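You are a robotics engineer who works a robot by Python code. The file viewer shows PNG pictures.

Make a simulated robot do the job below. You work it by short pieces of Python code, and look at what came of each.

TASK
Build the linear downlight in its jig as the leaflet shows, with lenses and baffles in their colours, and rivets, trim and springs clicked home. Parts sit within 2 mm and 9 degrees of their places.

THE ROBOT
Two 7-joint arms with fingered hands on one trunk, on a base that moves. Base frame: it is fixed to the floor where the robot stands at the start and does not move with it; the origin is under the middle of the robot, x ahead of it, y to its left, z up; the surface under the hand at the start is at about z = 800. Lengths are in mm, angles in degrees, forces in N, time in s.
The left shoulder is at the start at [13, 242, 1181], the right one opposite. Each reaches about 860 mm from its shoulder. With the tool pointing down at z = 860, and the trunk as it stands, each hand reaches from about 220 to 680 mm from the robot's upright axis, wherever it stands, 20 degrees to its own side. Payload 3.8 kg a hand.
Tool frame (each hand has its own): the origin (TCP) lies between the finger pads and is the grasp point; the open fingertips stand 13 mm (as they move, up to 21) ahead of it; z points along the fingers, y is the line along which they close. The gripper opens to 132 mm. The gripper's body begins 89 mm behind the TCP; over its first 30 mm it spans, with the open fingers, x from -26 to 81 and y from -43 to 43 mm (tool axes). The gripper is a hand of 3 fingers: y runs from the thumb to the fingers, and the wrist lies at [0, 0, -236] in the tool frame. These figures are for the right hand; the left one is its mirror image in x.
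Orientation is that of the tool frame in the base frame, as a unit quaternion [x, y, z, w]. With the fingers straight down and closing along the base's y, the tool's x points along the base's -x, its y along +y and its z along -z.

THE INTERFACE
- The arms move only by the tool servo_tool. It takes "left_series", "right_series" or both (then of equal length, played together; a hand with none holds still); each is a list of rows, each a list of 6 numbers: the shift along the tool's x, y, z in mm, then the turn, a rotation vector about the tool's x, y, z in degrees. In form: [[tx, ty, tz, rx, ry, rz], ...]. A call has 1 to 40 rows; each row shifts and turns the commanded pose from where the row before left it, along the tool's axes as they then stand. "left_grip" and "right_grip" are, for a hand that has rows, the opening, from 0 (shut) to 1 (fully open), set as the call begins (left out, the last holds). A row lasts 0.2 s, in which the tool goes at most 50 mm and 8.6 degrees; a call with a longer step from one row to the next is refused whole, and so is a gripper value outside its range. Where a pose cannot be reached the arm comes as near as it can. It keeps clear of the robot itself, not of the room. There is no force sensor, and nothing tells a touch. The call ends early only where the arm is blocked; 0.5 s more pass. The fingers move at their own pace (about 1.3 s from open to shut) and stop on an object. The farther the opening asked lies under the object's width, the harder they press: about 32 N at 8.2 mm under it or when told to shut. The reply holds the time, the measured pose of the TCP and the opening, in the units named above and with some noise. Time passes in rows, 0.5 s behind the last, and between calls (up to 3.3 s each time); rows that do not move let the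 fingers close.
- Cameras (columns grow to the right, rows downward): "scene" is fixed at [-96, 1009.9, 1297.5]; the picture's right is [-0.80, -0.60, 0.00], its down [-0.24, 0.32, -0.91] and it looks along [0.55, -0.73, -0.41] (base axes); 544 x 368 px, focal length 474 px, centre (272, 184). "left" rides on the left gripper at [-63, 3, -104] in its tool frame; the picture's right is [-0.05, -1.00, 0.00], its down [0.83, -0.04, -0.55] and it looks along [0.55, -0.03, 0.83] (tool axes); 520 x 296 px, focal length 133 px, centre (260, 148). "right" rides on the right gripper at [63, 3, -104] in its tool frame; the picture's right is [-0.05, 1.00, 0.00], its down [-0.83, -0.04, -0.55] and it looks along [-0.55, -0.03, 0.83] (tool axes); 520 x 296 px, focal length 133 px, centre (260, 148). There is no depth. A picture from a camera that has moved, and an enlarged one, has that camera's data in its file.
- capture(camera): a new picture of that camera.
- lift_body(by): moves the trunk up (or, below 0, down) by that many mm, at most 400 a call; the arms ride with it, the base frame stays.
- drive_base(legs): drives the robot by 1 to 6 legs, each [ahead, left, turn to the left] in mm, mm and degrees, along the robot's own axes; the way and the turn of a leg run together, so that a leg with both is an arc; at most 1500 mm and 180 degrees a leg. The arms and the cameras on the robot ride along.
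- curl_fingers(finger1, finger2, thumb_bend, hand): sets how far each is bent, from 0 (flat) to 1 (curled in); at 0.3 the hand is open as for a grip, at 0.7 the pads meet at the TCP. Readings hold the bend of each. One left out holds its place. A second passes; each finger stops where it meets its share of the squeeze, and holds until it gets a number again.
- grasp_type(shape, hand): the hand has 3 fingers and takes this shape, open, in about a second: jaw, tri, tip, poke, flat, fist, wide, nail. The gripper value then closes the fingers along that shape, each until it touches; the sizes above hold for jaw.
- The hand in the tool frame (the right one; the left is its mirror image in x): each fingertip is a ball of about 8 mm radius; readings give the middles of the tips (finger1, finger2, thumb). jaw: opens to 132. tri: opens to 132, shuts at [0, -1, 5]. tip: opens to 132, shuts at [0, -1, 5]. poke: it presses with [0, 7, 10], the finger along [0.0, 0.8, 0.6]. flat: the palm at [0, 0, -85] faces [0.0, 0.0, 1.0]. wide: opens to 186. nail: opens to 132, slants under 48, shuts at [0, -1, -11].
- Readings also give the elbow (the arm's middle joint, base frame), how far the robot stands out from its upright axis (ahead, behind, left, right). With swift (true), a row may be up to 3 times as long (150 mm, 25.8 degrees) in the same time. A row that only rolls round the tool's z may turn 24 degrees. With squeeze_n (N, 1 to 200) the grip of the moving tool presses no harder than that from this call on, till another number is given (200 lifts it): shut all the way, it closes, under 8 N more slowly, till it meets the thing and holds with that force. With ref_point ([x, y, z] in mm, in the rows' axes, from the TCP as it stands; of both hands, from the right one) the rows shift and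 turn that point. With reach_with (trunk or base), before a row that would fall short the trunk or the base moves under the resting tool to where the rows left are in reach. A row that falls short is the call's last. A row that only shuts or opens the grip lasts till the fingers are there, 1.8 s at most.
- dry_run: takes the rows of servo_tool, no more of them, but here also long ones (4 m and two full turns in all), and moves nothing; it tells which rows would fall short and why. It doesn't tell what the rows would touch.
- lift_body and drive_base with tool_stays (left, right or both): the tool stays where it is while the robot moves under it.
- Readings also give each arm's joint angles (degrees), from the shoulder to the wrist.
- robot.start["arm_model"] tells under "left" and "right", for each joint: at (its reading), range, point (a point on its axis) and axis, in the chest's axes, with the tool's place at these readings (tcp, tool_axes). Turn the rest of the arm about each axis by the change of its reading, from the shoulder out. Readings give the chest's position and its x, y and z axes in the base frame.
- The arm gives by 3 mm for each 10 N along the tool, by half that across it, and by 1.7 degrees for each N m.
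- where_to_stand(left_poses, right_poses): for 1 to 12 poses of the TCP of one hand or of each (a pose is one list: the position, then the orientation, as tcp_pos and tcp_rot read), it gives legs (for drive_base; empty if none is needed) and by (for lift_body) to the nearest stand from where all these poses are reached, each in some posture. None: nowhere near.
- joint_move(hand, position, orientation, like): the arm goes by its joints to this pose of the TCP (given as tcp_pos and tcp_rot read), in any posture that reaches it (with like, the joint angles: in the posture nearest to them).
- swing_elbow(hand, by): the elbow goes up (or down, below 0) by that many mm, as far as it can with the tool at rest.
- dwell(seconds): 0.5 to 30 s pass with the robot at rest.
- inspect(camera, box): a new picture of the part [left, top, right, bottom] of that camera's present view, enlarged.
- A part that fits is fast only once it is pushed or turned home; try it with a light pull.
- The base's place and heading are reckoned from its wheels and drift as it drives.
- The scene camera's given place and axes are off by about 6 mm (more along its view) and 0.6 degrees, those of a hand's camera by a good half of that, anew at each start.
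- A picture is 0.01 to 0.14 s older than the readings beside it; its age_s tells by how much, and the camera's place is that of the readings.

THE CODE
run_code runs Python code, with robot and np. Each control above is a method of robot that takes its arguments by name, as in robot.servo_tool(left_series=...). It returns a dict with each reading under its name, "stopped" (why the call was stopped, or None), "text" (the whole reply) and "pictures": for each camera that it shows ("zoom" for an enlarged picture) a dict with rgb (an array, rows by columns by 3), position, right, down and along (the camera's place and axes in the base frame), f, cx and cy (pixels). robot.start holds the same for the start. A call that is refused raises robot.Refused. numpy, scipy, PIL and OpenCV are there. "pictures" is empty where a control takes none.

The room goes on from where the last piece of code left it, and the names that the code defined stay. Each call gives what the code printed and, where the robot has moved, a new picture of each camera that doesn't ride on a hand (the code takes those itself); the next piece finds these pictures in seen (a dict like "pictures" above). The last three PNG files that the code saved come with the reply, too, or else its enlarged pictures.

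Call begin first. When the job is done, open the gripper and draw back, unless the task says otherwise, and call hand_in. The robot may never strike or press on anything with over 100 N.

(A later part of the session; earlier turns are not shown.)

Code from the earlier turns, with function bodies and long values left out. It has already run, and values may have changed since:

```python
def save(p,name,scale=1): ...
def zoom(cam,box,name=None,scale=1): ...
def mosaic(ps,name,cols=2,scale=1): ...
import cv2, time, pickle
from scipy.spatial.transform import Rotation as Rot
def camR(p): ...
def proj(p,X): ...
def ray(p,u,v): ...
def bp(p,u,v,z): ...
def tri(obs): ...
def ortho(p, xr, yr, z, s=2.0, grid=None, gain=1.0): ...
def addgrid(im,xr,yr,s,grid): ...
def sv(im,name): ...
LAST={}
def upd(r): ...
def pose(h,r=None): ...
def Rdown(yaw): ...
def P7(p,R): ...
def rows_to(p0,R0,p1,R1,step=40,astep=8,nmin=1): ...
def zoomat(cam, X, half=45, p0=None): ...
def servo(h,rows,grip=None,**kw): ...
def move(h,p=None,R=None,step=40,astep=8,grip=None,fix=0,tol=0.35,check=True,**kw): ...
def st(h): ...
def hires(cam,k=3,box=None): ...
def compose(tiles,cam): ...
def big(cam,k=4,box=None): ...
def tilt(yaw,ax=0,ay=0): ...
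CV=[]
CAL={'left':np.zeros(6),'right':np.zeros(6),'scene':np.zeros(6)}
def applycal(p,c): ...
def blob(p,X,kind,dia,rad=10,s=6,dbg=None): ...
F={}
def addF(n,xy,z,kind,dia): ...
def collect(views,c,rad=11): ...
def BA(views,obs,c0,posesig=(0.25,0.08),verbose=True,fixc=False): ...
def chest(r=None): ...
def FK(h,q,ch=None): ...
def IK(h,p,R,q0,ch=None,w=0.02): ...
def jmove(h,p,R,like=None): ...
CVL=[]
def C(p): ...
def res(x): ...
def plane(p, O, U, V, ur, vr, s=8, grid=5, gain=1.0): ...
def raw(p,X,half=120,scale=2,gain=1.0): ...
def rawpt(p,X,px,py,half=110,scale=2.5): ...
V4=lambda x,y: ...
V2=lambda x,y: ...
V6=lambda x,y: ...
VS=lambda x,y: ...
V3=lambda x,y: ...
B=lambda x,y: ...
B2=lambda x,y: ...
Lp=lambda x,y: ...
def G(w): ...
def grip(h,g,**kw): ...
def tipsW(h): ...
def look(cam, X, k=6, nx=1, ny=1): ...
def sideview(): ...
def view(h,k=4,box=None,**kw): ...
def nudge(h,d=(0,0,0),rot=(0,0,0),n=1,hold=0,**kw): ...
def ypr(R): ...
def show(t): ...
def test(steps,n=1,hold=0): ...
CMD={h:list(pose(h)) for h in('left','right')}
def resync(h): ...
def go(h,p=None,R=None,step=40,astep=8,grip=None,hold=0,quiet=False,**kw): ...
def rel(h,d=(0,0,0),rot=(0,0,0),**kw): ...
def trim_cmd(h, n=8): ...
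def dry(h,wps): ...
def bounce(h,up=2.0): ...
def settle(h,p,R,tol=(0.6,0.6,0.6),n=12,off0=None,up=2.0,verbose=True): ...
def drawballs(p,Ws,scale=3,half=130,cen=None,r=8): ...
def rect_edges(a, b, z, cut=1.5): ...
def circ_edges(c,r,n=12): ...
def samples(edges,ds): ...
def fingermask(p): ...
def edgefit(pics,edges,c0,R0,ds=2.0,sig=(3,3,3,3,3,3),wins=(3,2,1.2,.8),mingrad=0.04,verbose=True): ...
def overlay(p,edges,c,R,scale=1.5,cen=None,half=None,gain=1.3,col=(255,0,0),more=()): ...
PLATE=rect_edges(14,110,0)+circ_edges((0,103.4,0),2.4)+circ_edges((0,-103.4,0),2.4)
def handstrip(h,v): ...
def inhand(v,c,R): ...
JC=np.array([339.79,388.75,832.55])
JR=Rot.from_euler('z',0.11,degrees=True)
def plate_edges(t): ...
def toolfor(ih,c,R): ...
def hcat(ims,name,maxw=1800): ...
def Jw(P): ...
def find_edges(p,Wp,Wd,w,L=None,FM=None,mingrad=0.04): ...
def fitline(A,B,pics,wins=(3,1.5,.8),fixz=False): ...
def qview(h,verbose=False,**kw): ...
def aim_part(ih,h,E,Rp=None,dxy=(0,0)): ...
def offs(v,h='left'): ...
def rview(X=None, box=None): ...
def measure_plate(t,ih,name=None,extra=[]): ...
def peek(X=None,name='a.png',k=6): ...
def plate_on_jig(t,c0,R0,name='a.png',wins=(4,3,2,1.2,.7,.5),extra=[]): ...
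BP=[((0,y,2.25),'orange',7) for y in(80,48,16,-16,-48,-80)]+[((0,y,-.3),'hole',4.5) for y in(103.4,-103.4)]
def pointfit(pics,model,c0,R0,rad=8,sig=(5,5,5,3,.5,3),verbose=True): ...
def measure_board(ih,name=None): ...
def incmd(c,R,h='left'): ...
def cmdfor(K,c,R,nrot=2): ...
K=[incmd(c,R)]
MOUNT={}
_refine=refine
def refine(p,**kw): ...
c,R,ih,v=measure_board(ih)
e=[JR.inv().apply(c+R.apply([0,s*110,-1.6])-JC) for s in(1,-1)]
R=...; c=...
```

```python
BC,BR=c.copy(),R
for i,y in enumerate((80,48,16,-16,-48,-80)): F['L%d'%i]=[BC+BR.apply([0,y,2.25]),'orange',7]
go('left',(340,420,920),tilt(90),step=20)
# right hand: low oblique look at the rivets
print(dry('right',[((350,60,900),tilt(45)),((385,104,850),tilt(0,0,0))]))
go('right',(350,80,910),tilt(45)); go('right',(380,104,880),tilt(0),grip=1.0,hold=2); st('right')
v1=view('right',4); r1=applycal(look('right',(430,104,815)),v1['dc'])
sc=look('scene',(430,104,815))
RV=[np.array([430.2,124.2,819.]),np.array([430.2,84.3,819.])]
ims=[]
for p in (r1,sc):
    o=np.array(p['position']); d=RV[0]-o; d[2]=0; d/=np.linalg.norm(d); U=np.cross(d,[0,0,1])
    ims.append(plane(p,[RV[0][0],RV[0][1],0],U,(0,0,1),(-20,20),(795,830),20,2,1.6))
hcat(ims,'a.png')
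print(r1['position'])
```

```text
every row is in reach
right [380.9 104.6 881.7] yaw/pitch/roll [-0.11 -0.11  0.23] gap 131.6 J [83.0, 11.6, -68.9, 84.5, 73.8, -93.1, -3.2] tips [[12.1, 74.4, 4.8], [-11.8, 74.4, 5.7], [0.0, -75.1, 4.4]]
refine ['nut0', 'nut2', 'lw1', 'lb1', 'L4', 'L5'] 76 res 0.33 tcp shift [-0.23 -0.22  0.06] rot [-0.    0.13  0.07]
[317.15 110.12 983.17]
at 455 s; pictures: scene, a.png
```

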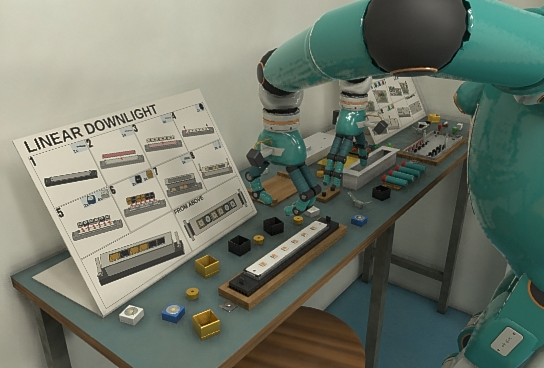

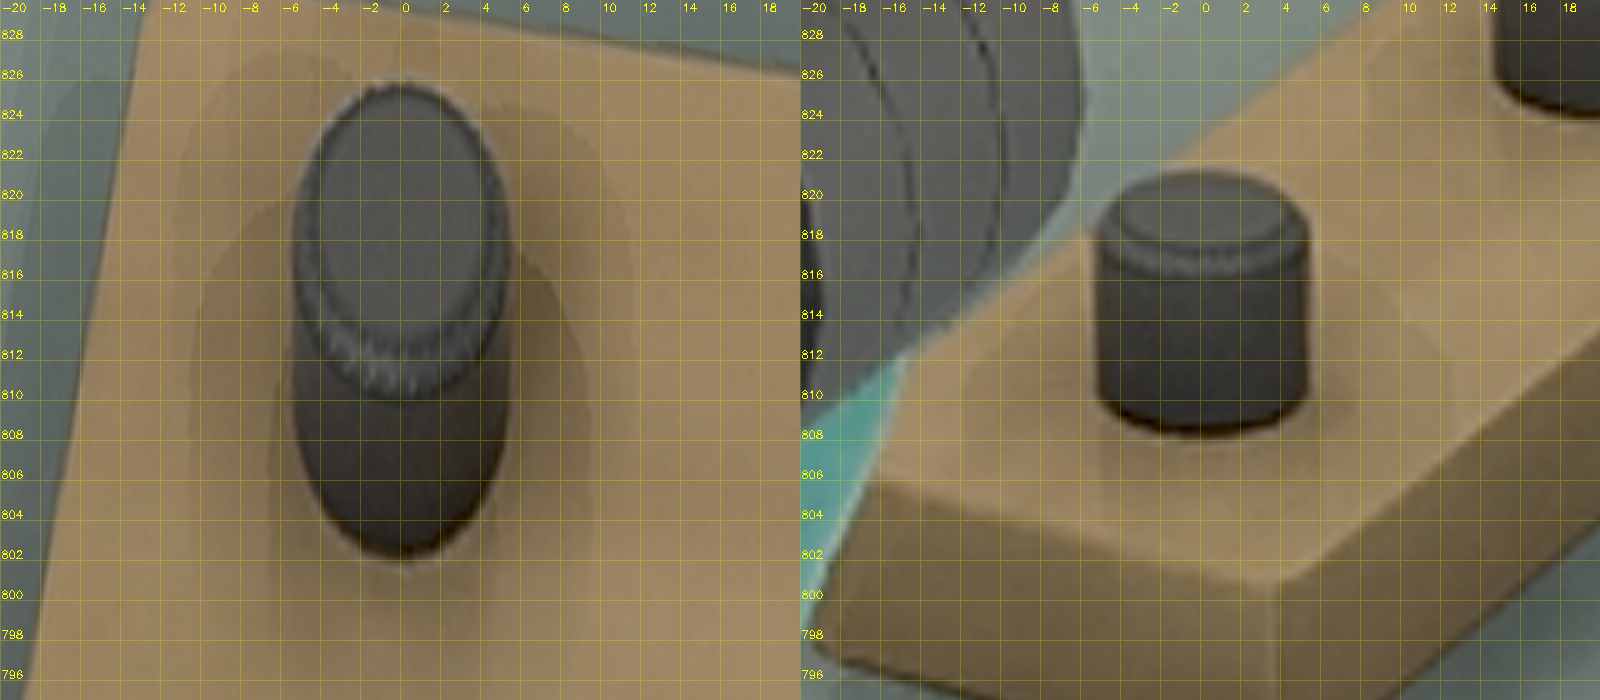

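```python
go('right',(360,20,930),step=20); go('right',(350,-120,960),tilt(90))
upd(robot.grasp_type(shape='jaw',hand='left'))
go('left',(400,250,900),tilt(90),grip=G(20)); go('left',(475,200,850),tilt(90),hold=2)
for z in [825,819,818,817,816,815,814,813,812]:
    go('left',(475,200,z),step=8,hold=3,quiet=True); v=qview('left')
    print(z,'tcp',v['tcpm'][0],'off',offs(v),v['nlm'],LAST['left_fingertips'],LAST['left_finger_gap'])
a=look('scene',(475,200,808)); b=look('left',(475,200,808),k=4)
go('left',(475,200,840),step=8)
mosaic([raw(a,(475,200,810),100,4),cv2.resize(b['rgb'],None,fx=1.6,fy=1.6)],'a.png')
```

```text
825 tcp [474.94 200.55 825.85] off [-0.06  0.55  0.85  0.01  0.06 -0.14] 3 [[-12.7, 18.3, 5.9], [12.0, 17.2, 5.5], [-0.3, -19.8, 4.6]] 18.3
819 tcp [474.5  199.91 819.56] off [-0.5  -0.09  0.56  0.04  0.03 -0.16] 3 [[-12.7, 18.3, 5.9], [12.0, 17.2, 5.5], [-0.3, -19.8, 4.6]] 18.3
818 tcp [475.36 200.46 818.68] off [ 0.36  0.46  0.68  0.11  0.02 -0.2 ] 3 [[-12.7, 18.3, 5.9], [12.0, 17.2, 5.5], [-0.3, -19.8, 4.6]] 18.3
817 tcp [475.46 200.48 817.87] off [ 0.46  0.48  0.87  0.12 -0.04 -0.21] 3 [[-12.7, 18.3, 5.9], [12.0, 17.2, 5.5], [1.1, -18.3, 3.6]] 20.6
816 tcp [475.09 199.97 816.02] off [ 0.09 -0.03  0.02  0.3   0.02 -0.27] 3 [[-12.7, 18.3, 5.9], [12.0, 17.2, 5.5], [0.5, -17.8, 4.6]] 19.1
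815 tcp [474.41 200.17 815.82] off [-0.59  0.17  0.82 -0.02  0.04 -0.17] 2 [[-12.7, 18.3, 5.9], [12.0, 17.2, 5.5], [-0.1, -19.7, 4.6]] 19.2
814 tcp [474.7  200.28 815.75] off [-0.3   0.28  1.75 -0.06 -0.07 -0.23] 2 [[-12.7, 18.3, 5.9], [12.0, 17.2, 5.5], [-0.1, -19.7, 4.6]] 19.1
813 tcp [474.15 200.37 815.38] off [-0.85  0.37  2.38  0.05 -0.11 -0.18] 2 [[-12.6, 17.5, 5.1], [11.6, 18.0, 5.6], [-0.1, -19.7, 4.6]] 19.7
812 tcp [474.47 200.33 814.92] off [-0.53  0.33  2.92  0.08 -0.04 -0.14] 2 [[-12.6, 16.8, 5.0], [11.6, 18.0, 5.6], [-0.1, -19.7, 4.6]] 19.5
at 479 s; pictures: scene, a.png
```

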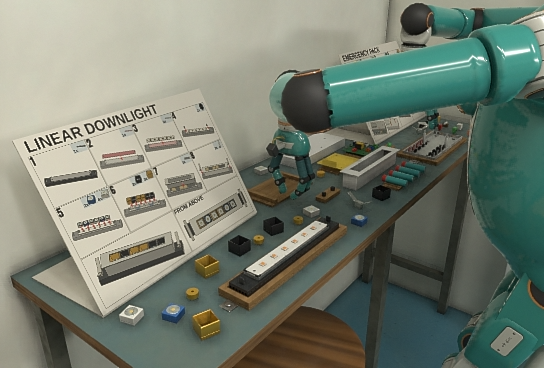

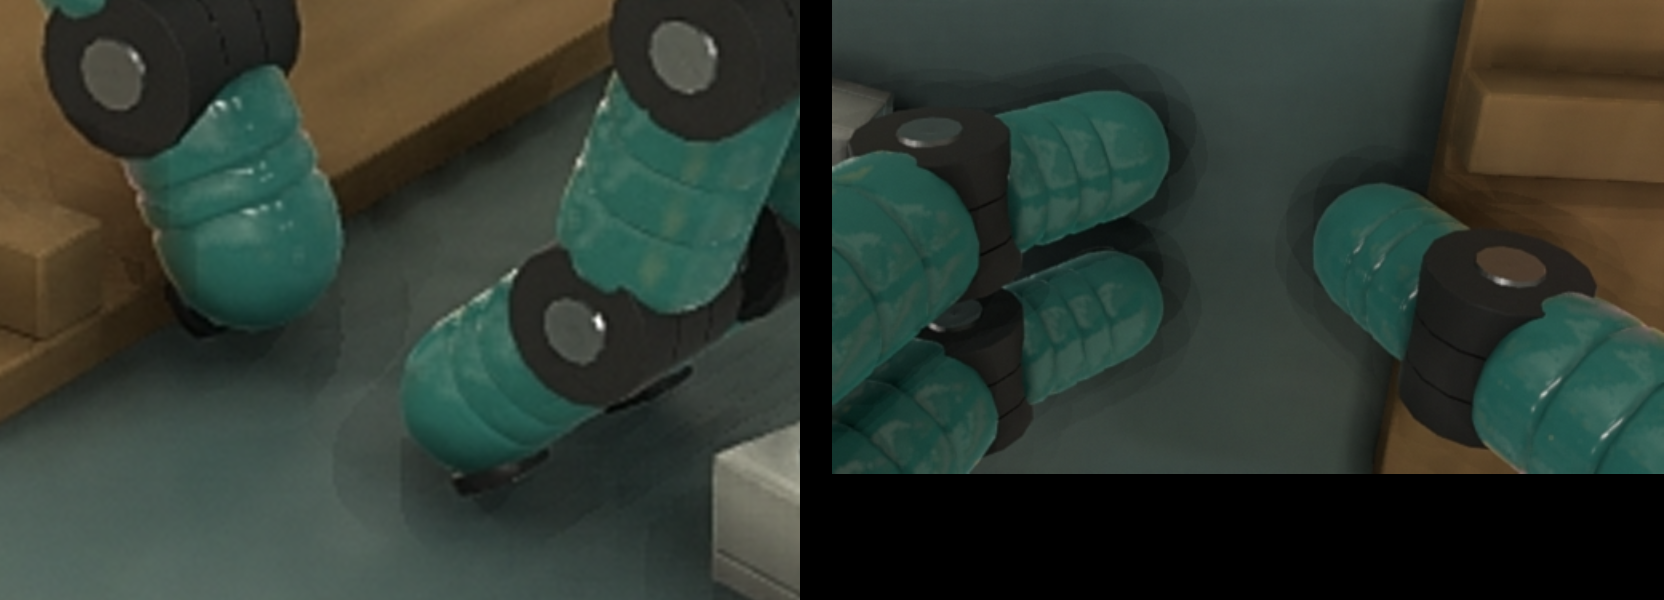

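```python
OFL=np.array([0.0,0.25,0.6,0.06,0.02,-0.15])
upd(robot.grasp_type(shape='nail',hand='left'))
go('left',(440,150,860),tilt(90.15),grip=G(24))
print(dry('right',[((430,-45,900),tilt(90))]))
go('right',(430,-60,940),tilt(90)); go('right',(430,-45,895),tilt(90),hold=2)
tgt=np.array([430.2+3.0,124.2,809.8])
go('left',tgt+[0,0,25],hold=2); E=[]
for dz in (16,10,5):
    go('left',tgt+[0,0,dz]-OFL[:3],step=5,hold=2); v=qview('left'); E.append(offs(v)); print(E[-1],v['nlm'])
OFL=np.mean(E,0)
go('left',tgt-OFL[:3],step=2,hold=3); v=qview('left'); print(v['tcpm'][0],offs(v)); st('left')
def peek3(X,name='a.png',half=75):
    a=look('scene',X); b=look('left',X); c=look('right',X)
    ims=[raw(a,X,half,300/half,1.5),raw(b,X,half*1.9,300/half/1.9,1.6),raw(c,X,half*.9,300/half/.9,1.6)]
    if name: hcat(ims,name)
    return ims
peek3(RV[0]-[0,0,3]);
```

```text
every row is in reach
[-0.98  0.12 -0.26 -0.09 -0.04  0.26] 2
[ 0.24 -0.06 -0.75 -0.08 -0.04  0.26] 2
[ 0.13  0.29 -0.76 -0.02 -0.03  0.24] 2
[433.63 124.25 809.79] [ 0.23  0.16 -0.6   0.04 -0.01  0.23]
left [432.9 123.6 809.6] yaw/pitch/roll [90.4  0.  -0. ] gap 24.2 J [69.2, 44.6, -71.6, 98.9, -107.4, 82.0, 68.4] tips [[-12.3, 19.6, -10.6], [12.5, 19.6, -10.9], [0.1, -20.9, -11.9]]
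at 489 s; pictures: scene, a.png
```

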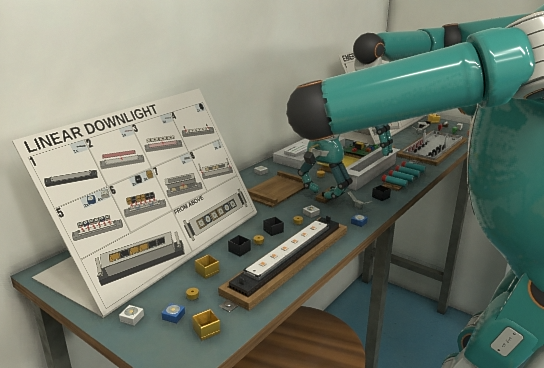

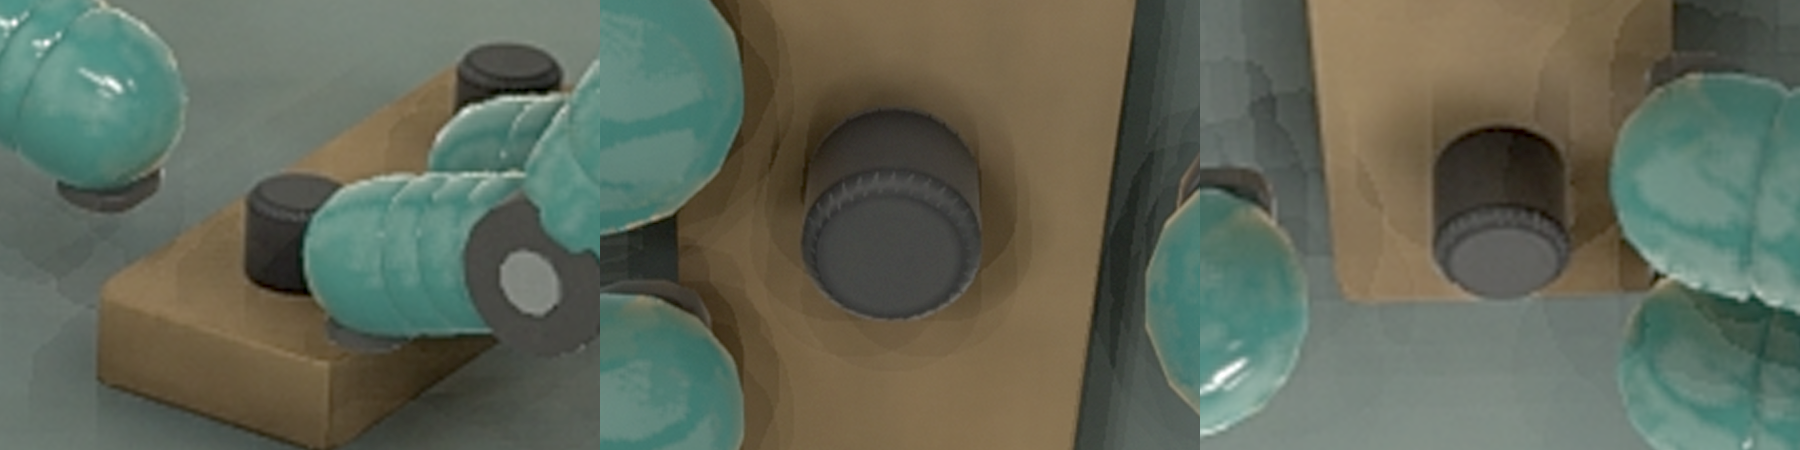

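```python
grip('left',0.0,squeeze_n=4); servo('left',[[0]*6]*3); st('left'); v=qview('left'); print(offs(v))
i1=peek3(RV[0]-[0,0,3],None)
rel('left',(0,0,3.5),step=1.5,hold=2); st('left')
i2=peek3(RV[0]-[0,0,3],None)
upd(robot.dwell(seconds=4)); st('left')
i3=peek3(RV[0]-[0,0,3],None)
sv(np.vstack([np.hstack(i) for i in (i1,i2,i3)]),'a.png')
```

```text
left [432.9 123.7 810. ] yaw/pitch/roll [90.4  0.  -0. ] gap 0.0 J [69.2, 44.6, -71.6, 98.9, -107.4, 82.1, 68.4] tips [[-11.4, 4.0, -10.9], [12.6, 6.9, -11.0], [0.0, -9.2, -11.8]]
[ 0.22  0.22 -0.13 -0.   -0.02  0.25]
left [434.5 124.7 813.4] yaw/pitch/roll [90.4  0.  -0. ] gap 0.0 J [69.4, 44.8, -71.4, 99.1, -107.1, 82.3, 68.4] tips [[-11.6, 3.0, -11.5], [11.9, 5.3, -12.0], [0.4, -6.9, -13.2]]
left [434.4 124.6 813.2] yaw/pitch/roll [90.4  0.  -0. ] gap 0.0 J [69.4, 44.8, -71.4, 99.1, -107.1, 82.3, 68.4] tips [[-11.6, 3.0, -11.5], [11.8, 4.2, -12.7], [0.4, -6.9, -13.2]]
at 498 s; pictures: scene, a.png
```

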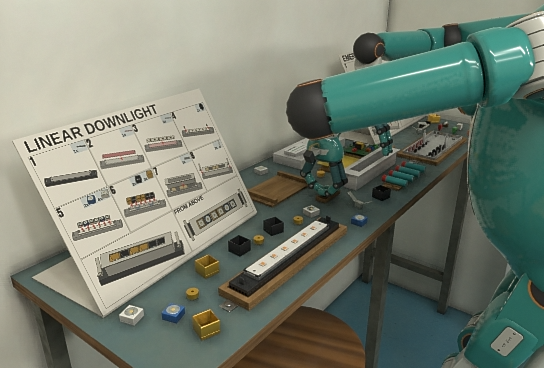

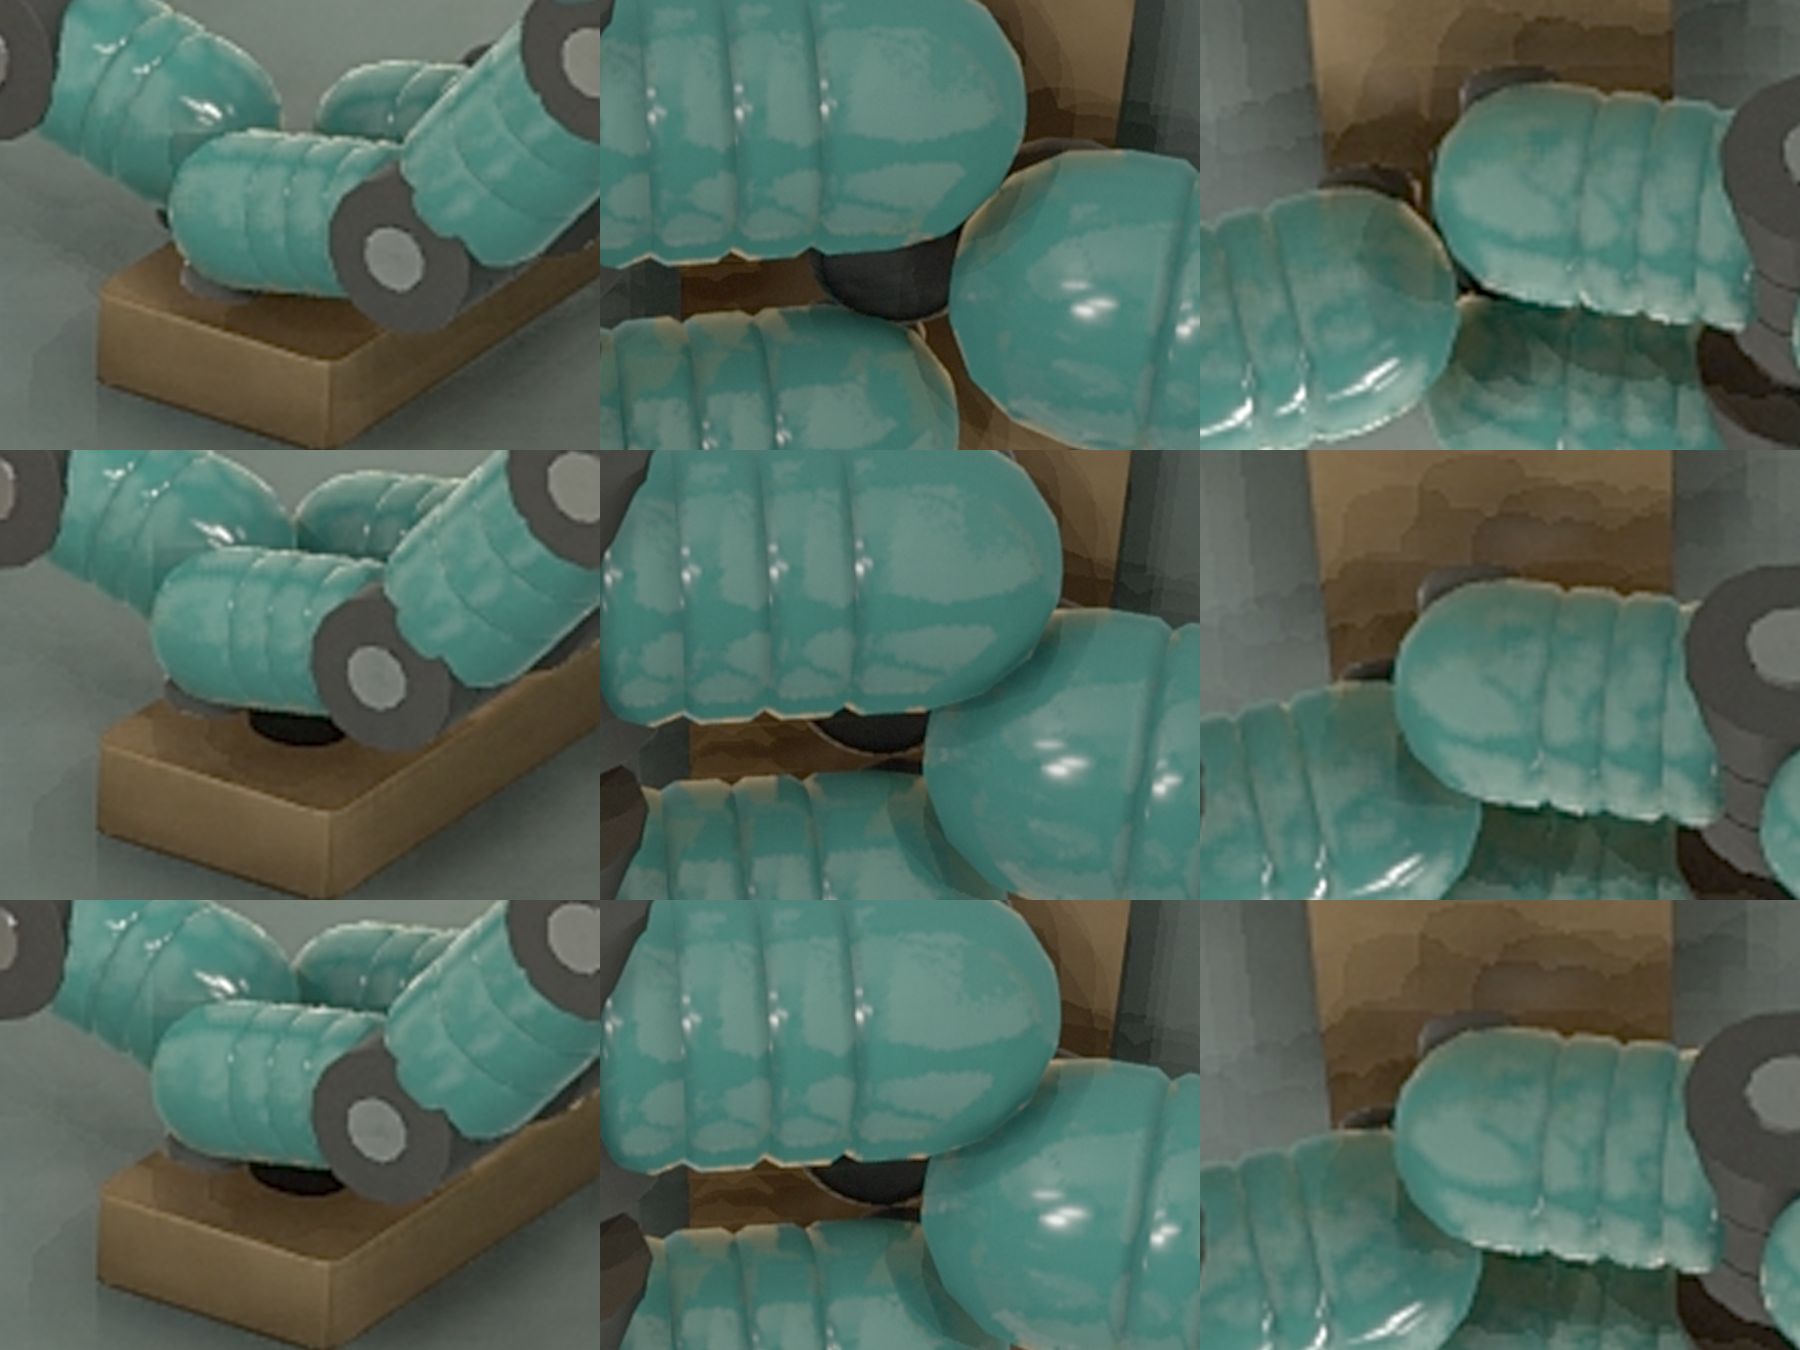

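```python
grip('left',G(30)); rel('left',(0,0,60),step=10)
go('right',(350,-120,960),tilt(90))
go('left',(380,300,980),tilt(45)); print(dry('left',[((300,540,1060),tilt(-45))]))
go('left',(300,540,1060),tilt(-45)); upd(robot.grasp_type(shape='jaw',hand='left'))
def curl(h,f1=None,f2=None,th=None):
    a={k:v for k,v in dict(finger1=f1,finger2=f2,thumb_bend=th).items() if v is not None}
    r=upd(robot.curl_fingers(hand=h,**a)); return r
def sideview(ur=(-50,80),vr=(-22,60),s=4.5):
    T,R=CMD['left']; p=look('scene',T+[0,0,20]+R.apply([0,15,0]))
    im=plane(p,T,R.apply([0,1,0]),R.apply([0,0,-1]),ur,vr,s,10,1.3)
    return im
ims=[]
for f,t in [(.3,.6),(.35,.7),(.4,.75),(.42,.8),(.4,.85),(.35,.9),(.3,1.0),(.5,.7),(.6,.5),(.7,.4),(.8,.3),(.9,.3)]:
    curl('left',f,f,t); upd(robot.dwell(seconds=.6)); print(f,t,LAST['left_bend'],LAST['left_fingertips']); ims.append(sideview())
mosaic(ims,'a.png',cols=3)
```

```text
every row is in reach
0.3 0.6 [0.3, 0.3, 0.31] [[-12.0, 74.5, 4.8], [12.3, 73.7, 4.6], [0.0, -56.8, 10.1]]
0.35 0.7 [0.32, 0.33, 0.35] [[-12.0, 70.7, 5.7], [12.2, 68.3, 4.8], [-0.5, -35.2, 11.8]]
0.4 0.75 [0.37, 0.37, 0.7] [[-11.8, 63.0, 5.7], [12.2, 62.2, 5.5], [0.5, -10.5, 7.0]]
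0.42 0.8 [0.42, 0.42, 0.79] [[-12.9, 55.3, 5.0], [12.2, 55.2, 4.9], [-0.5, 6.3, -4.4]]
0.4 0.85 [0.4, 0.4, 0.84] [[-12.3, 57.4, 5.5], [11.7, 56.4, 5.0], [0.0, 12.7, -8.9]]
0.35 0.9 [0.35, 0.35, 0.9] [[-11.3, 66.8, 5.2], [11.8, 65.8, 5.3], [0.1, 18.9, -18.8]]
0.3 1.0 [0.32, 0.32, 0.99] [[-12.3, 69.6, 6.1], [12.1, 69.6, 5.7], [-0.7, 24.9, -30.1]]
0.5 0.7 [0.4, 0.4, 0.78] [[-12.0, 56.9, 7.4], [12.0, 56.2, 7.6], [0.0, 7.3, -8.1]]
0.6 0.5 [0.51, 0.51, 0.65] [[-11.8, 38.3, 9.7], [12.4, 36.6, 10.0], [0.7, -17.8, 3.7]]
0.7 0.4 [0.62, 0.62, 0.52] [[-12.0, 20.2, 6.6], [12.0, 18.5, 7.4], [0.5, -43.2, 5.7]]
0.8 0.3 [0.75, 0.75, 0.51] [[-12.4, -0.8, -1.0], [11.7, -2.1, -0.7], [-0.1, -50.0, 7.0]]
0.9 0.3 [0.82, 0.82, 0.36] [[-12.1, -12.9, -10.0], [12.0, -13.0, -9.4], [-0.1, -59.1, 7.9]]
at 530 s; pictures: scene, a.png
```

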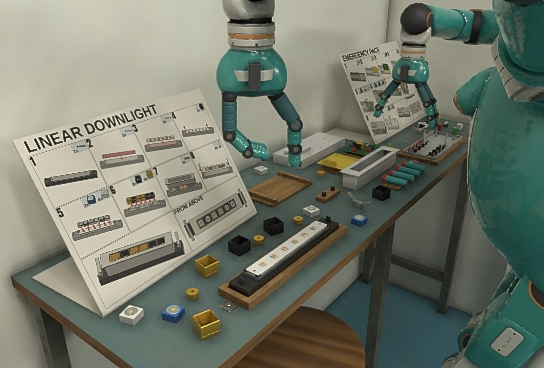

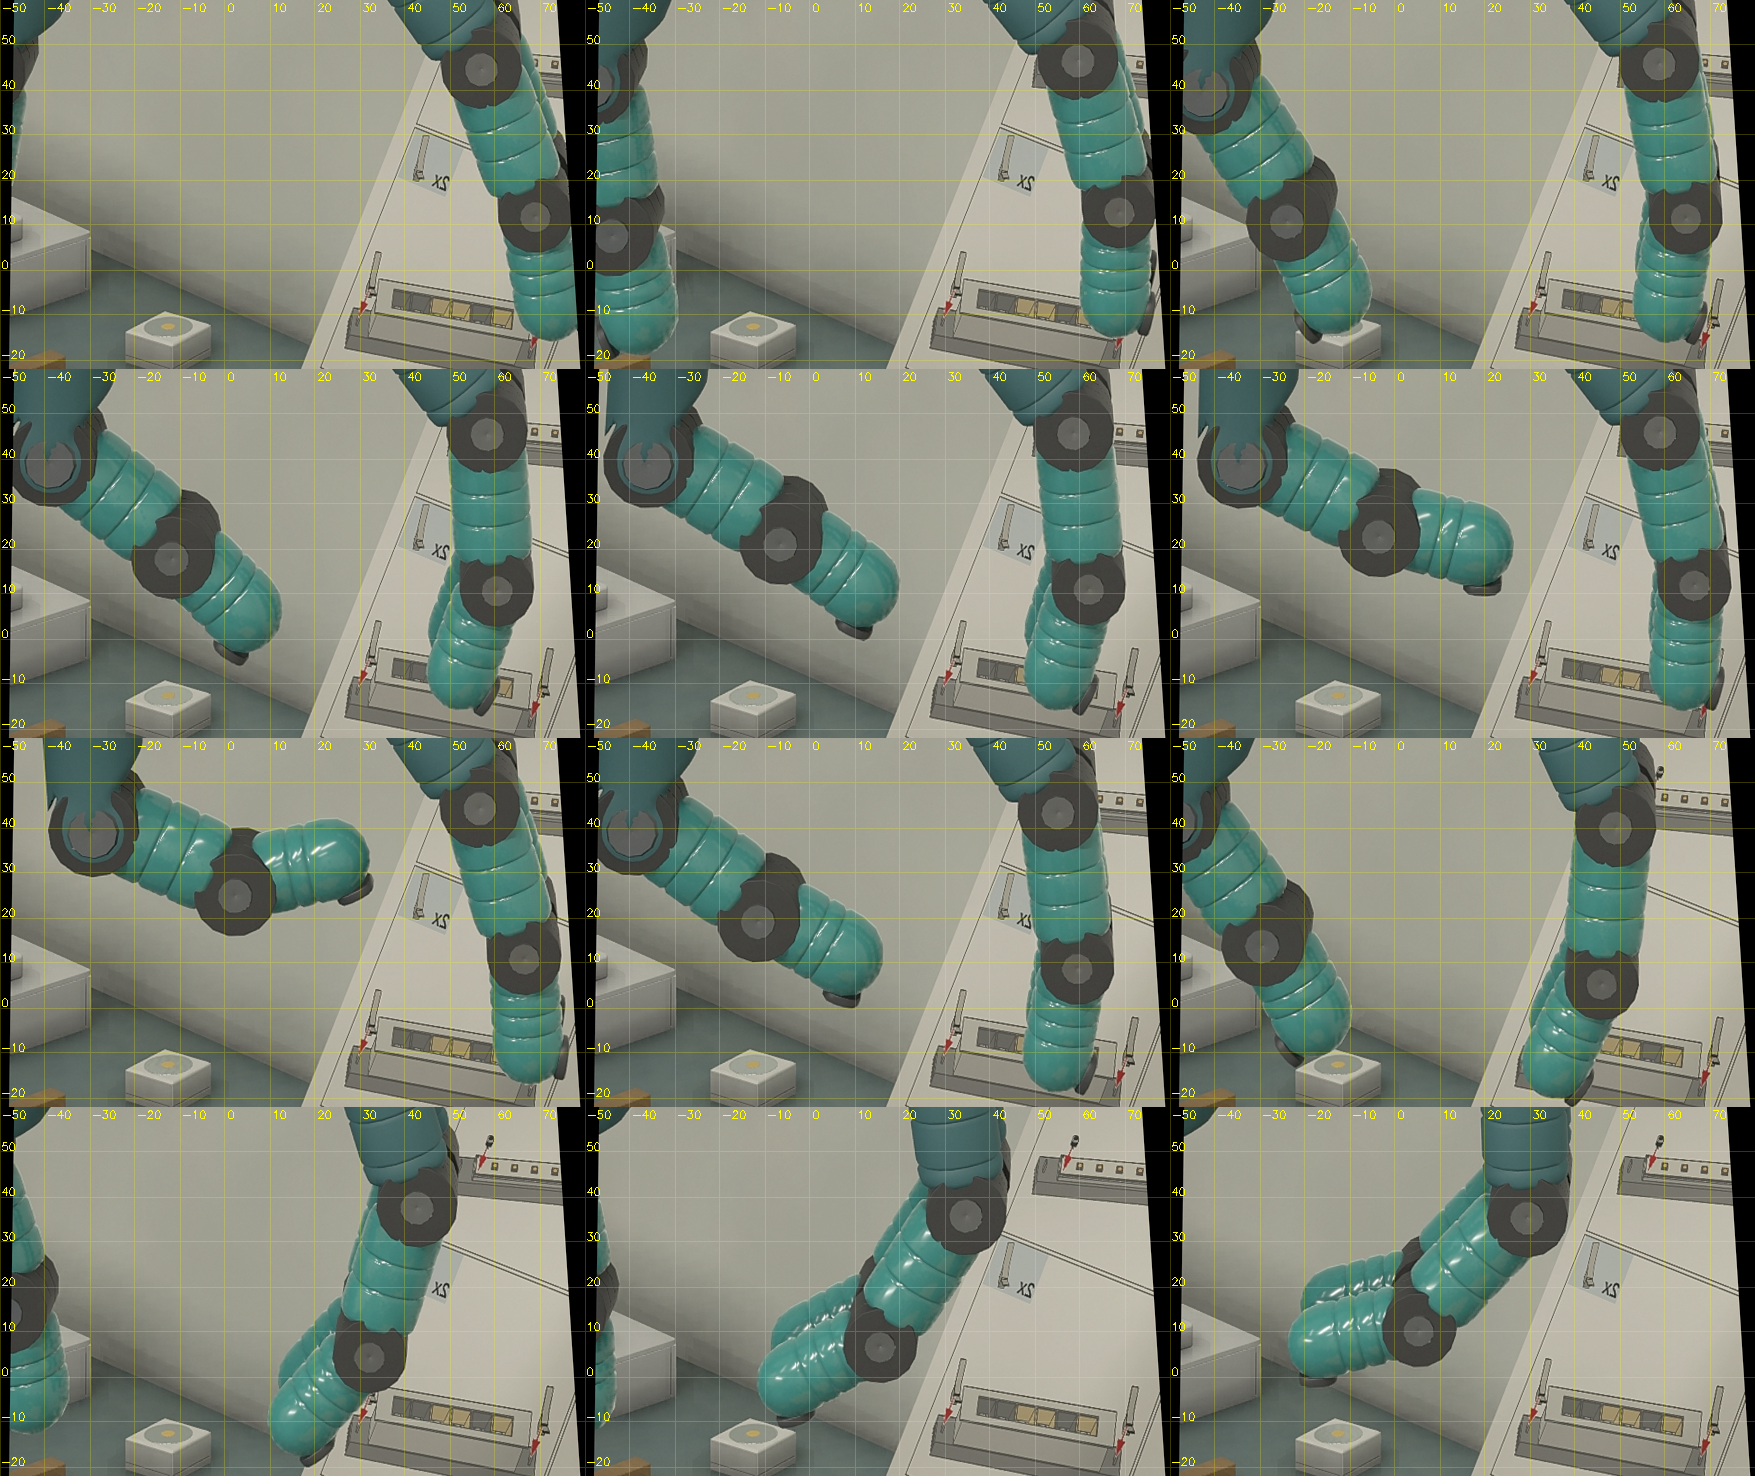

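```python
upd(robot.grasp_type(shape='jaw',hand='left')); ims=[]
for w in (6,4,2,1,0.3):
    grip('left',G(20),squeeze_n=200); grip('left',G(w)); upd(robot.dwell(seconds=1)); t=np.array(LAST['left_fingertips']); print(w,LAST['left_finger_gap'],t.tolist(),'dist',round(t[:2,1].mean()-t[2,1],1))
    ims.append(sideview((-30,30),(-22,25),9))
grip('left',G(20),squeeze_n=200); grip('left',0.,squeeze_n=1); upd(robot.dwell(seconds=3)); t=np.array(LAST['left_fingertips']); print('1N',LAST['left_finger_gap'],t.tolist(),'dist',round(t[:2,1].mean()-t[2,1],1))
ims.append(sideview((-30,30),(-22,25),9))
grip('left',G(20),squeeze_n=200)
mosaic(ims,'a.png',cols=3)
```

```text
6 5.9 [[-12.3, 9.5, 5.0], [11.7, 11.4, 4.3], [-0.1, -12.5, 4.0]] dist 23.0
4 2.8 [[-11.8, 9.9, 4.9], [12.3, 9.5, 5.1], [-0.1, -10.6, 4.0]] dist 20.3
2 0.0 [[-11.2, 1.4, 3.8], [11.9, 1.2, 4.1], [0.3, -1.4, 2.2]] dist 2.7
1 0.1 [[-11.6, -2.4, 2.2], [11.9, -2.1, 2.1], [0.2, -0.4, 0.3]] dist -1.8
0.3 0.0 [[-12.1, 0.2, 2.2], [11.8, -0.1, 3.3], [-0.6, 0.9, 0.1]] dist -0.8
1N 0.0 [[-11.5, 6.1, 5.8], [12.1, 5.5, 4.7], [0.2, -5.7, 4.3]] dist 11.5
at 556 s; pictures: scene, a.png
```

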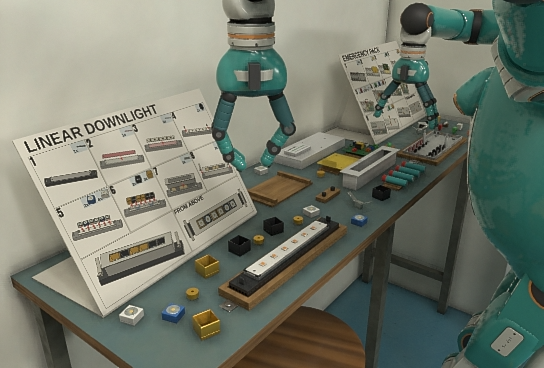

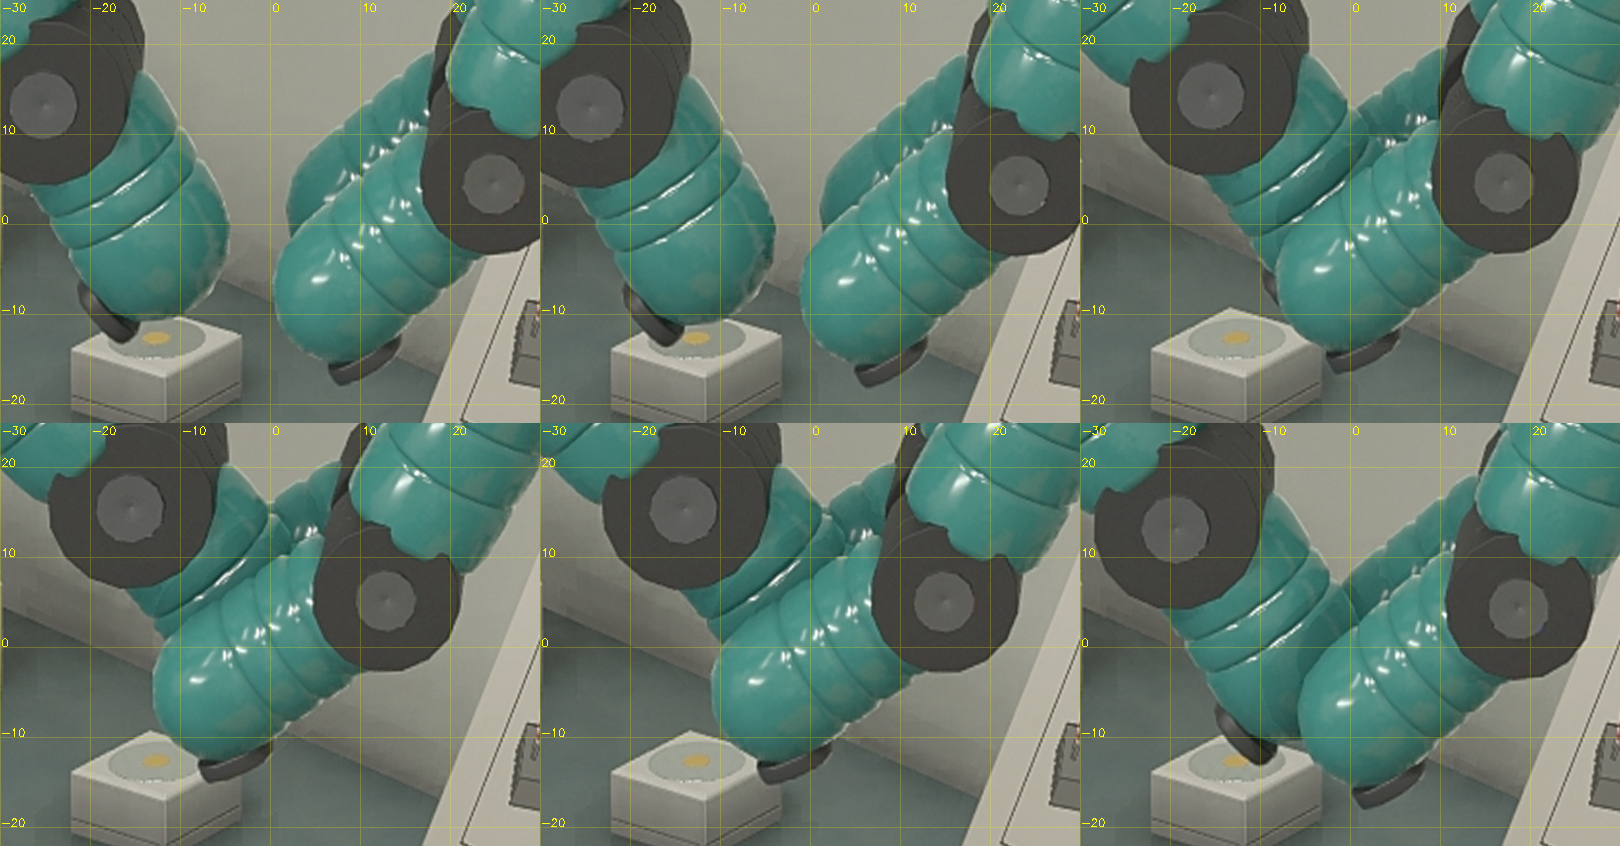

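```python
go('left',(380,300,980),tilt(-60)); print(dry('left',[((427,124,900),tilt(-90)),((427,124,826),tilt(-90))]))
go('left',(427,130,900),tilt(-90),grip=G(14)); 
def approach(h,tgt,R,dzs=(20,12,6),off=None,step=6,verbose=True):
    tgt=np.array(tgt,float); E=[]; o=np.zeros(6) if off is None else off
    for dz in dzs:
        go(h,tgt+[0,0,dz]-o[:3],Rot.from_rotvec(-o[3:],degrees=True)*R,step=step if E else 20,hold=2); v=qview(h); E.append(offs(v,h)); o=np.mean(E,0)
        if verbose: print(' off',E[-1],v['nlm'])
    return o
tgt=np.array([430.2-3.7,124.2,826.2])
OFL=approach('left',tgt,tilt(-90))
go('left',tgt-OFL[:3],step=2,hold=3); v=qview('left'); print(v['tcpm'][0]); st('left')
def peek2(X,half=70,h='left'):
    a=look('scene',X); b=look(h,X)
    return [raw(a,X,half,220/half,1.5),raw(b,X,half*1.9,220/half/1.9,1.6)]
X=RV[0]-[0,0,3]; i0=peek2(X)
grip('left',0.0,squeeze_n=1.5); upd(robot.dwell(seconds=1.5)); st('left'); i1=peek2(X)
rel('left',(0,0,-1.8),step=1,hold=3); st('left'); i2=peek2(X)
rel('left',(0,0,4.8),step=2.5,hold=2); st('left'); i3=peek2(X)
upd(robot.dwell(seconds=2)); st('left'); i4=peek2(X)
upd(robot.dwell(seconds=4)); st('left'); i5=peek2(X)
mosaic(i0+i1+i2+i3+i4+i5,'a.png',cols=4)
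```

```text
every row is in reach
 off [-1.7   0.79 -0.01  0.26 -0.17 -0.01] 1
 off [-0.56  1.16 -0.22  0.22  0.15 -0.  ] 1
 off [-0.73  0.38  1.25  0.13  0.15  0.08] 1
[427.85 124.66 827.26]
left [429.1 124.6 826.5] yaw/pitch/roll [-89.92   0.24  -0.08] gap 13.7 J [70.0, 45.8, -70.6, 101.2, -105.9, 83.6, -110.9] tips [[-12.3, 14.0, 5.2], [11.6, 14.4, 4.9], [-0.4, -16.2, 4.5]]
left [428.8 124.6 826.9] yaw/pitch/roll [-89.92   0.24  -0.08] gap 0.0 J [70.0, 45.8, -70.6, 101.2, -105.8, 83.7, -110.9] tips [[-12.0, 4.9, 4.8], [12.4, 3.3, 5.0], [0.8, -7.5, 4.7]]
left [428.4 123.7 826.5] yaw/pitch/roll [-89.92   0.24  -0.08] gap 0.0 J [70.0, 45.7, -70.6, 101.2, -106.0, 83.6, -110.9] tips [[-12.0, 4.9, 4.8], [12.4, 3.3, 5.0], [0.8, -7.5, 4.7]]
left [429.1 124.4 830.1] yaw/pitch/roll [-89.92   0.24  -0.08] gap 0.0 J [70.4, 45.8, -70.4, 101.2, -105.5, 83.9, -110.9] tips [[-12.0, 4.9, 4.8], [12.4, 3.3, 5.0], [-0.2, -7.2, 4.2]]
left [428.9 124.4 829.9] yaw/pitch/roll [-89.92   0.24  -0.08] gap 0.0 J [70.3, 45.8, -70.4, 101.2, -105.5, 83.9, -110.9] tips [[-12.0, 4.9, 4.8], [12.4, 3.3, 5.0], [-0.2, -7.2, 4.2]]
left [428.9 124.4 829.9] yaw/pitch/roll [-89.92   0.24  -0.08] gap 0.0 J [70.3, 45.8, -70.4, 101.2, -105.5, 83.9, -110.9] tips [[-12.0, 4.9, 4.8], [12.4, 3.3, 5.0], [-0.2, -7.2, 4.2]]
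at 576 s; pictures: scene, a.png
```

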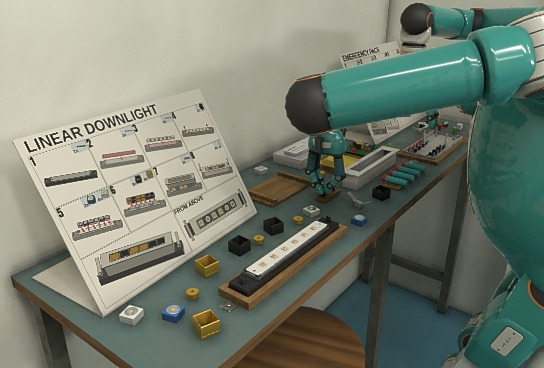

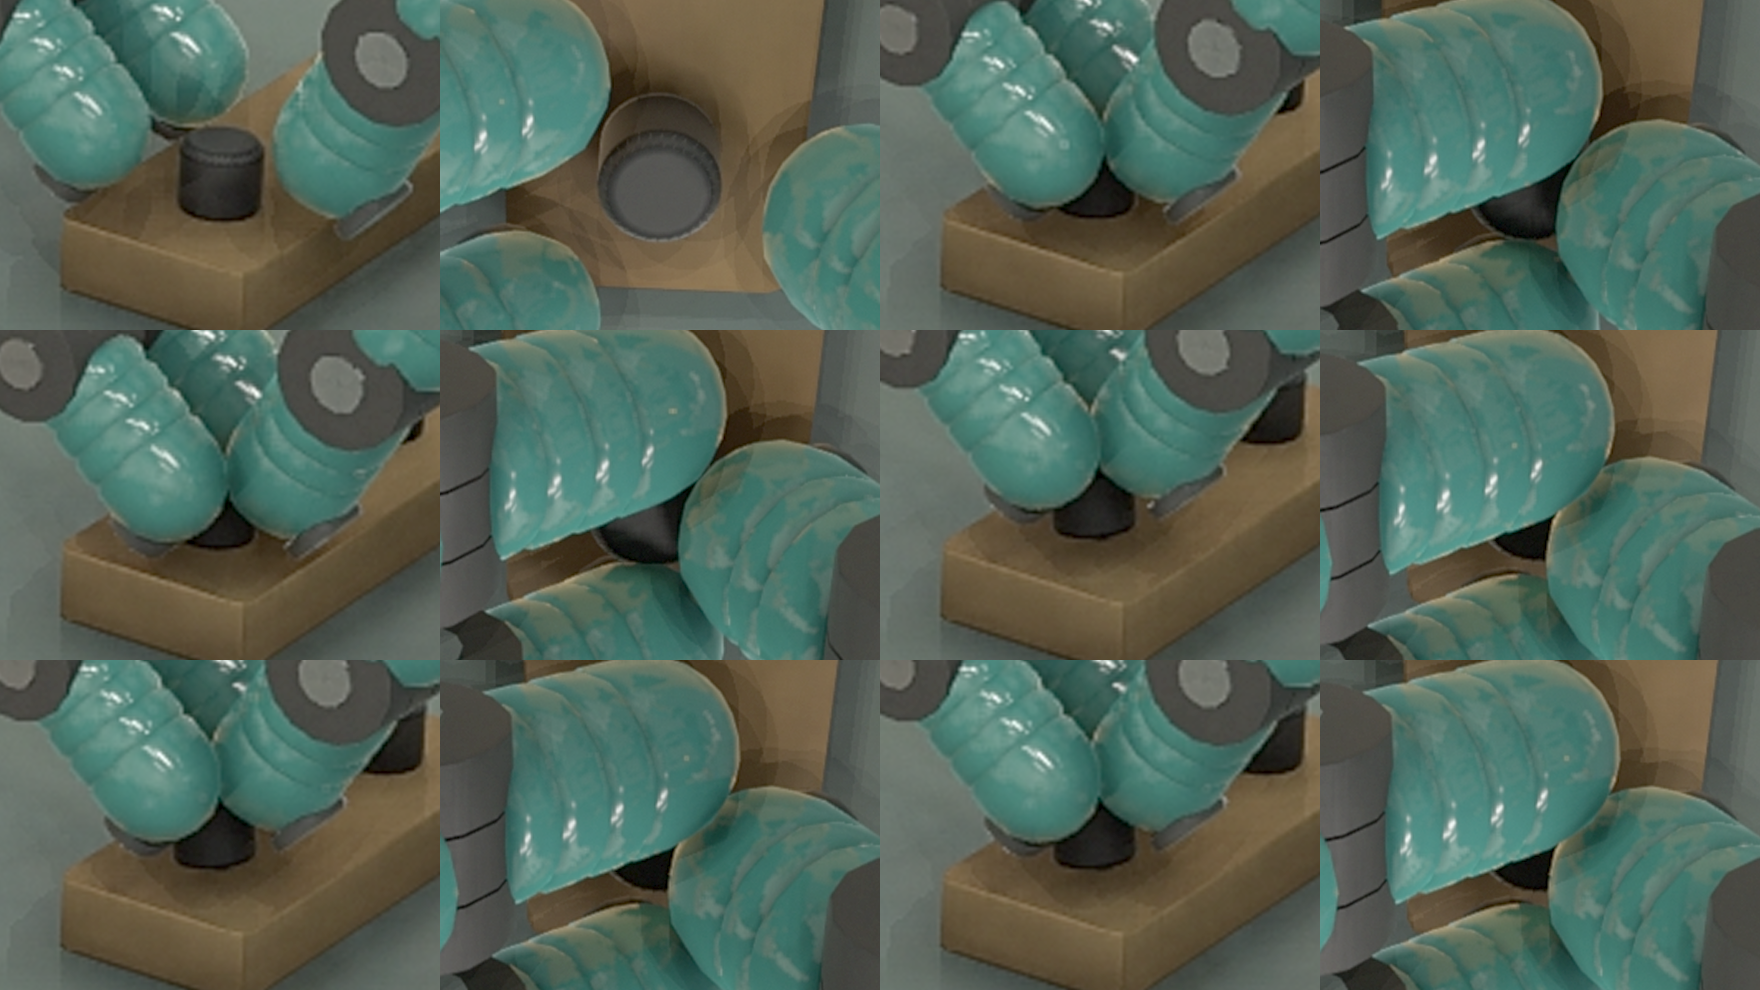

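```python
X=RV[0]-[0,0,3]
def peekS(X,half=50):
    a=look('scene',X); o=np.array(a['position']); d=np.array(X)-o; d[2]=0; d/=np.linalg.norm(d); U=np.cross(d,[0,0,1])
    return plane(a,[X[0],X[1],0],U,(0,0,1),(-18,18),(X[2]-14,X[2]+18),16,2,1.6)
i0=peekS(X)
rel('left',(0,0,2.5),step=1.5,hold=2); st('left'); i1=peekS(X)
upd(robot.dwell(seconds=3)); i2=peekS(X)
hcat([i0,i1,i2],'a.png')
```

```text
left [429.1 124.9 832.8] yaw/pitch/roll [-89.92   0.24  -0.08] gap 0.0 J [70.5, 45.9, -70.3, 101.4, -105.3, 84.1, -110.8] tips [[-12.0, 4.9, 4.8], [12.4, 3.3, 5.0], [-0.2, -7.2, 4.2]]
at 580 s; pictures: scene, a.png
```

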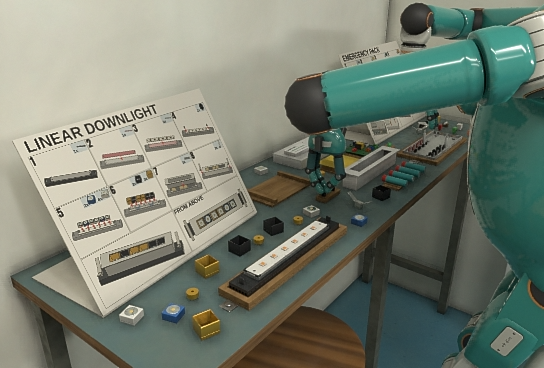

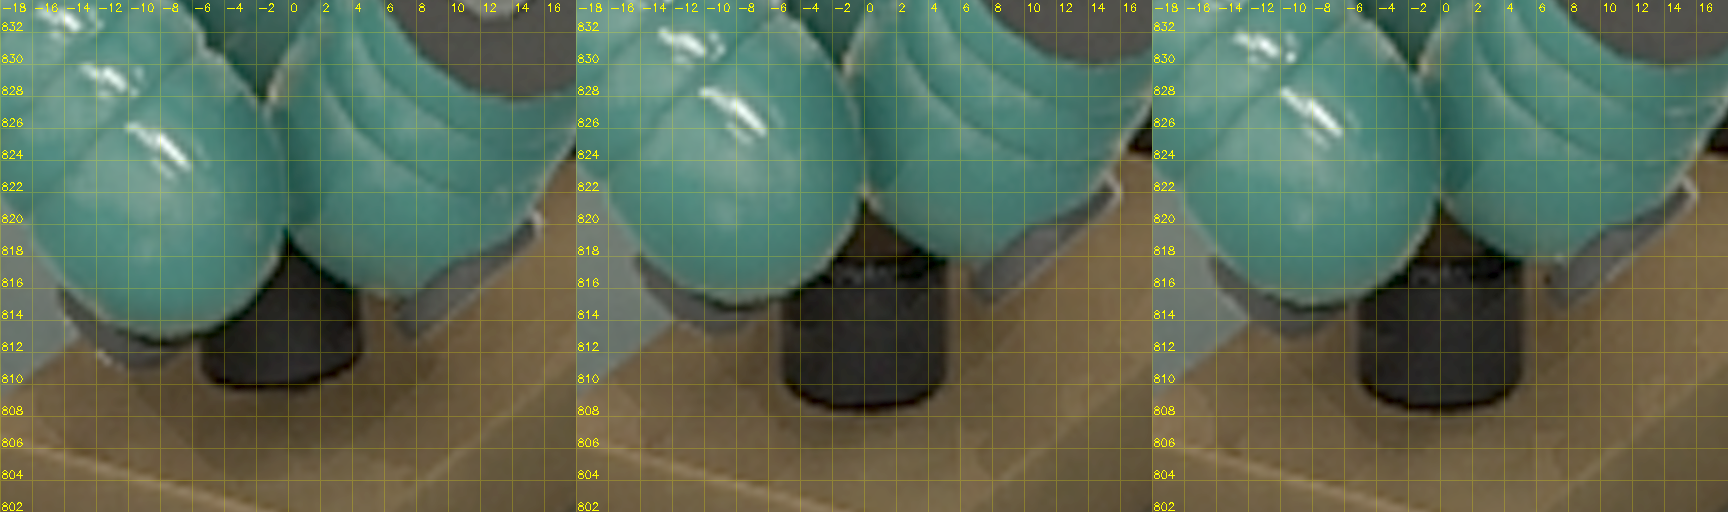

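```python
rel('left',(0,0,45),step=10); grip('left',G(118),squeeze_n=200); upd(robot.dwell(seconds=1)); st('left')
fy=np.mean([LAST['left_fingertips'][0][1],LAST['left_fingertips'][1][1]])
go('left',(430.2-67,124.2,850),hold=2)
v=view('left',4); print(offs(v))
X=np.array([430.2,124.2,845.]); a=look('scene',X-[0,0,12]); b=applycal(look('left',X-[0,0,12],k=4),v['dc'])
T,Rt=v['tcpm']; Ws=T+Rt.apply(np.array(LAST['left_fingertips'][:2])); print(Ws)
mosaic([drawballs(a,Ws,cen=X-[0,0,8]),drawballs(b,Ws,cen=X-[0,0,8])],'a.png')
```

```text
left [428.1 123.4 876.4] yaw/pitch/roll [-89.92   0.24  -0.08] gap 116.5 J [73.9, 48.0, -67.8, 104.2, -101.0, 87.8, -109.7] tips [[-11.5, 67.1, 5.0], [11.4, 65.7, 5.6], [-0.1, -67.8, 3.8]]
refine ['nut1', 'lw1', 'lb1'] 104 res 0.14 tcp shift [ 1.72  0.5  -0.49] rot [-0.08 -0.02  0.1 ]
[ 0.76 -0.82  1.98  0.17  0.07  0.02]
[[431.05 111.9  846.9 ]
 [429.64 134.8  846.27]]
at 585 s; pictures: scene, a.png
```

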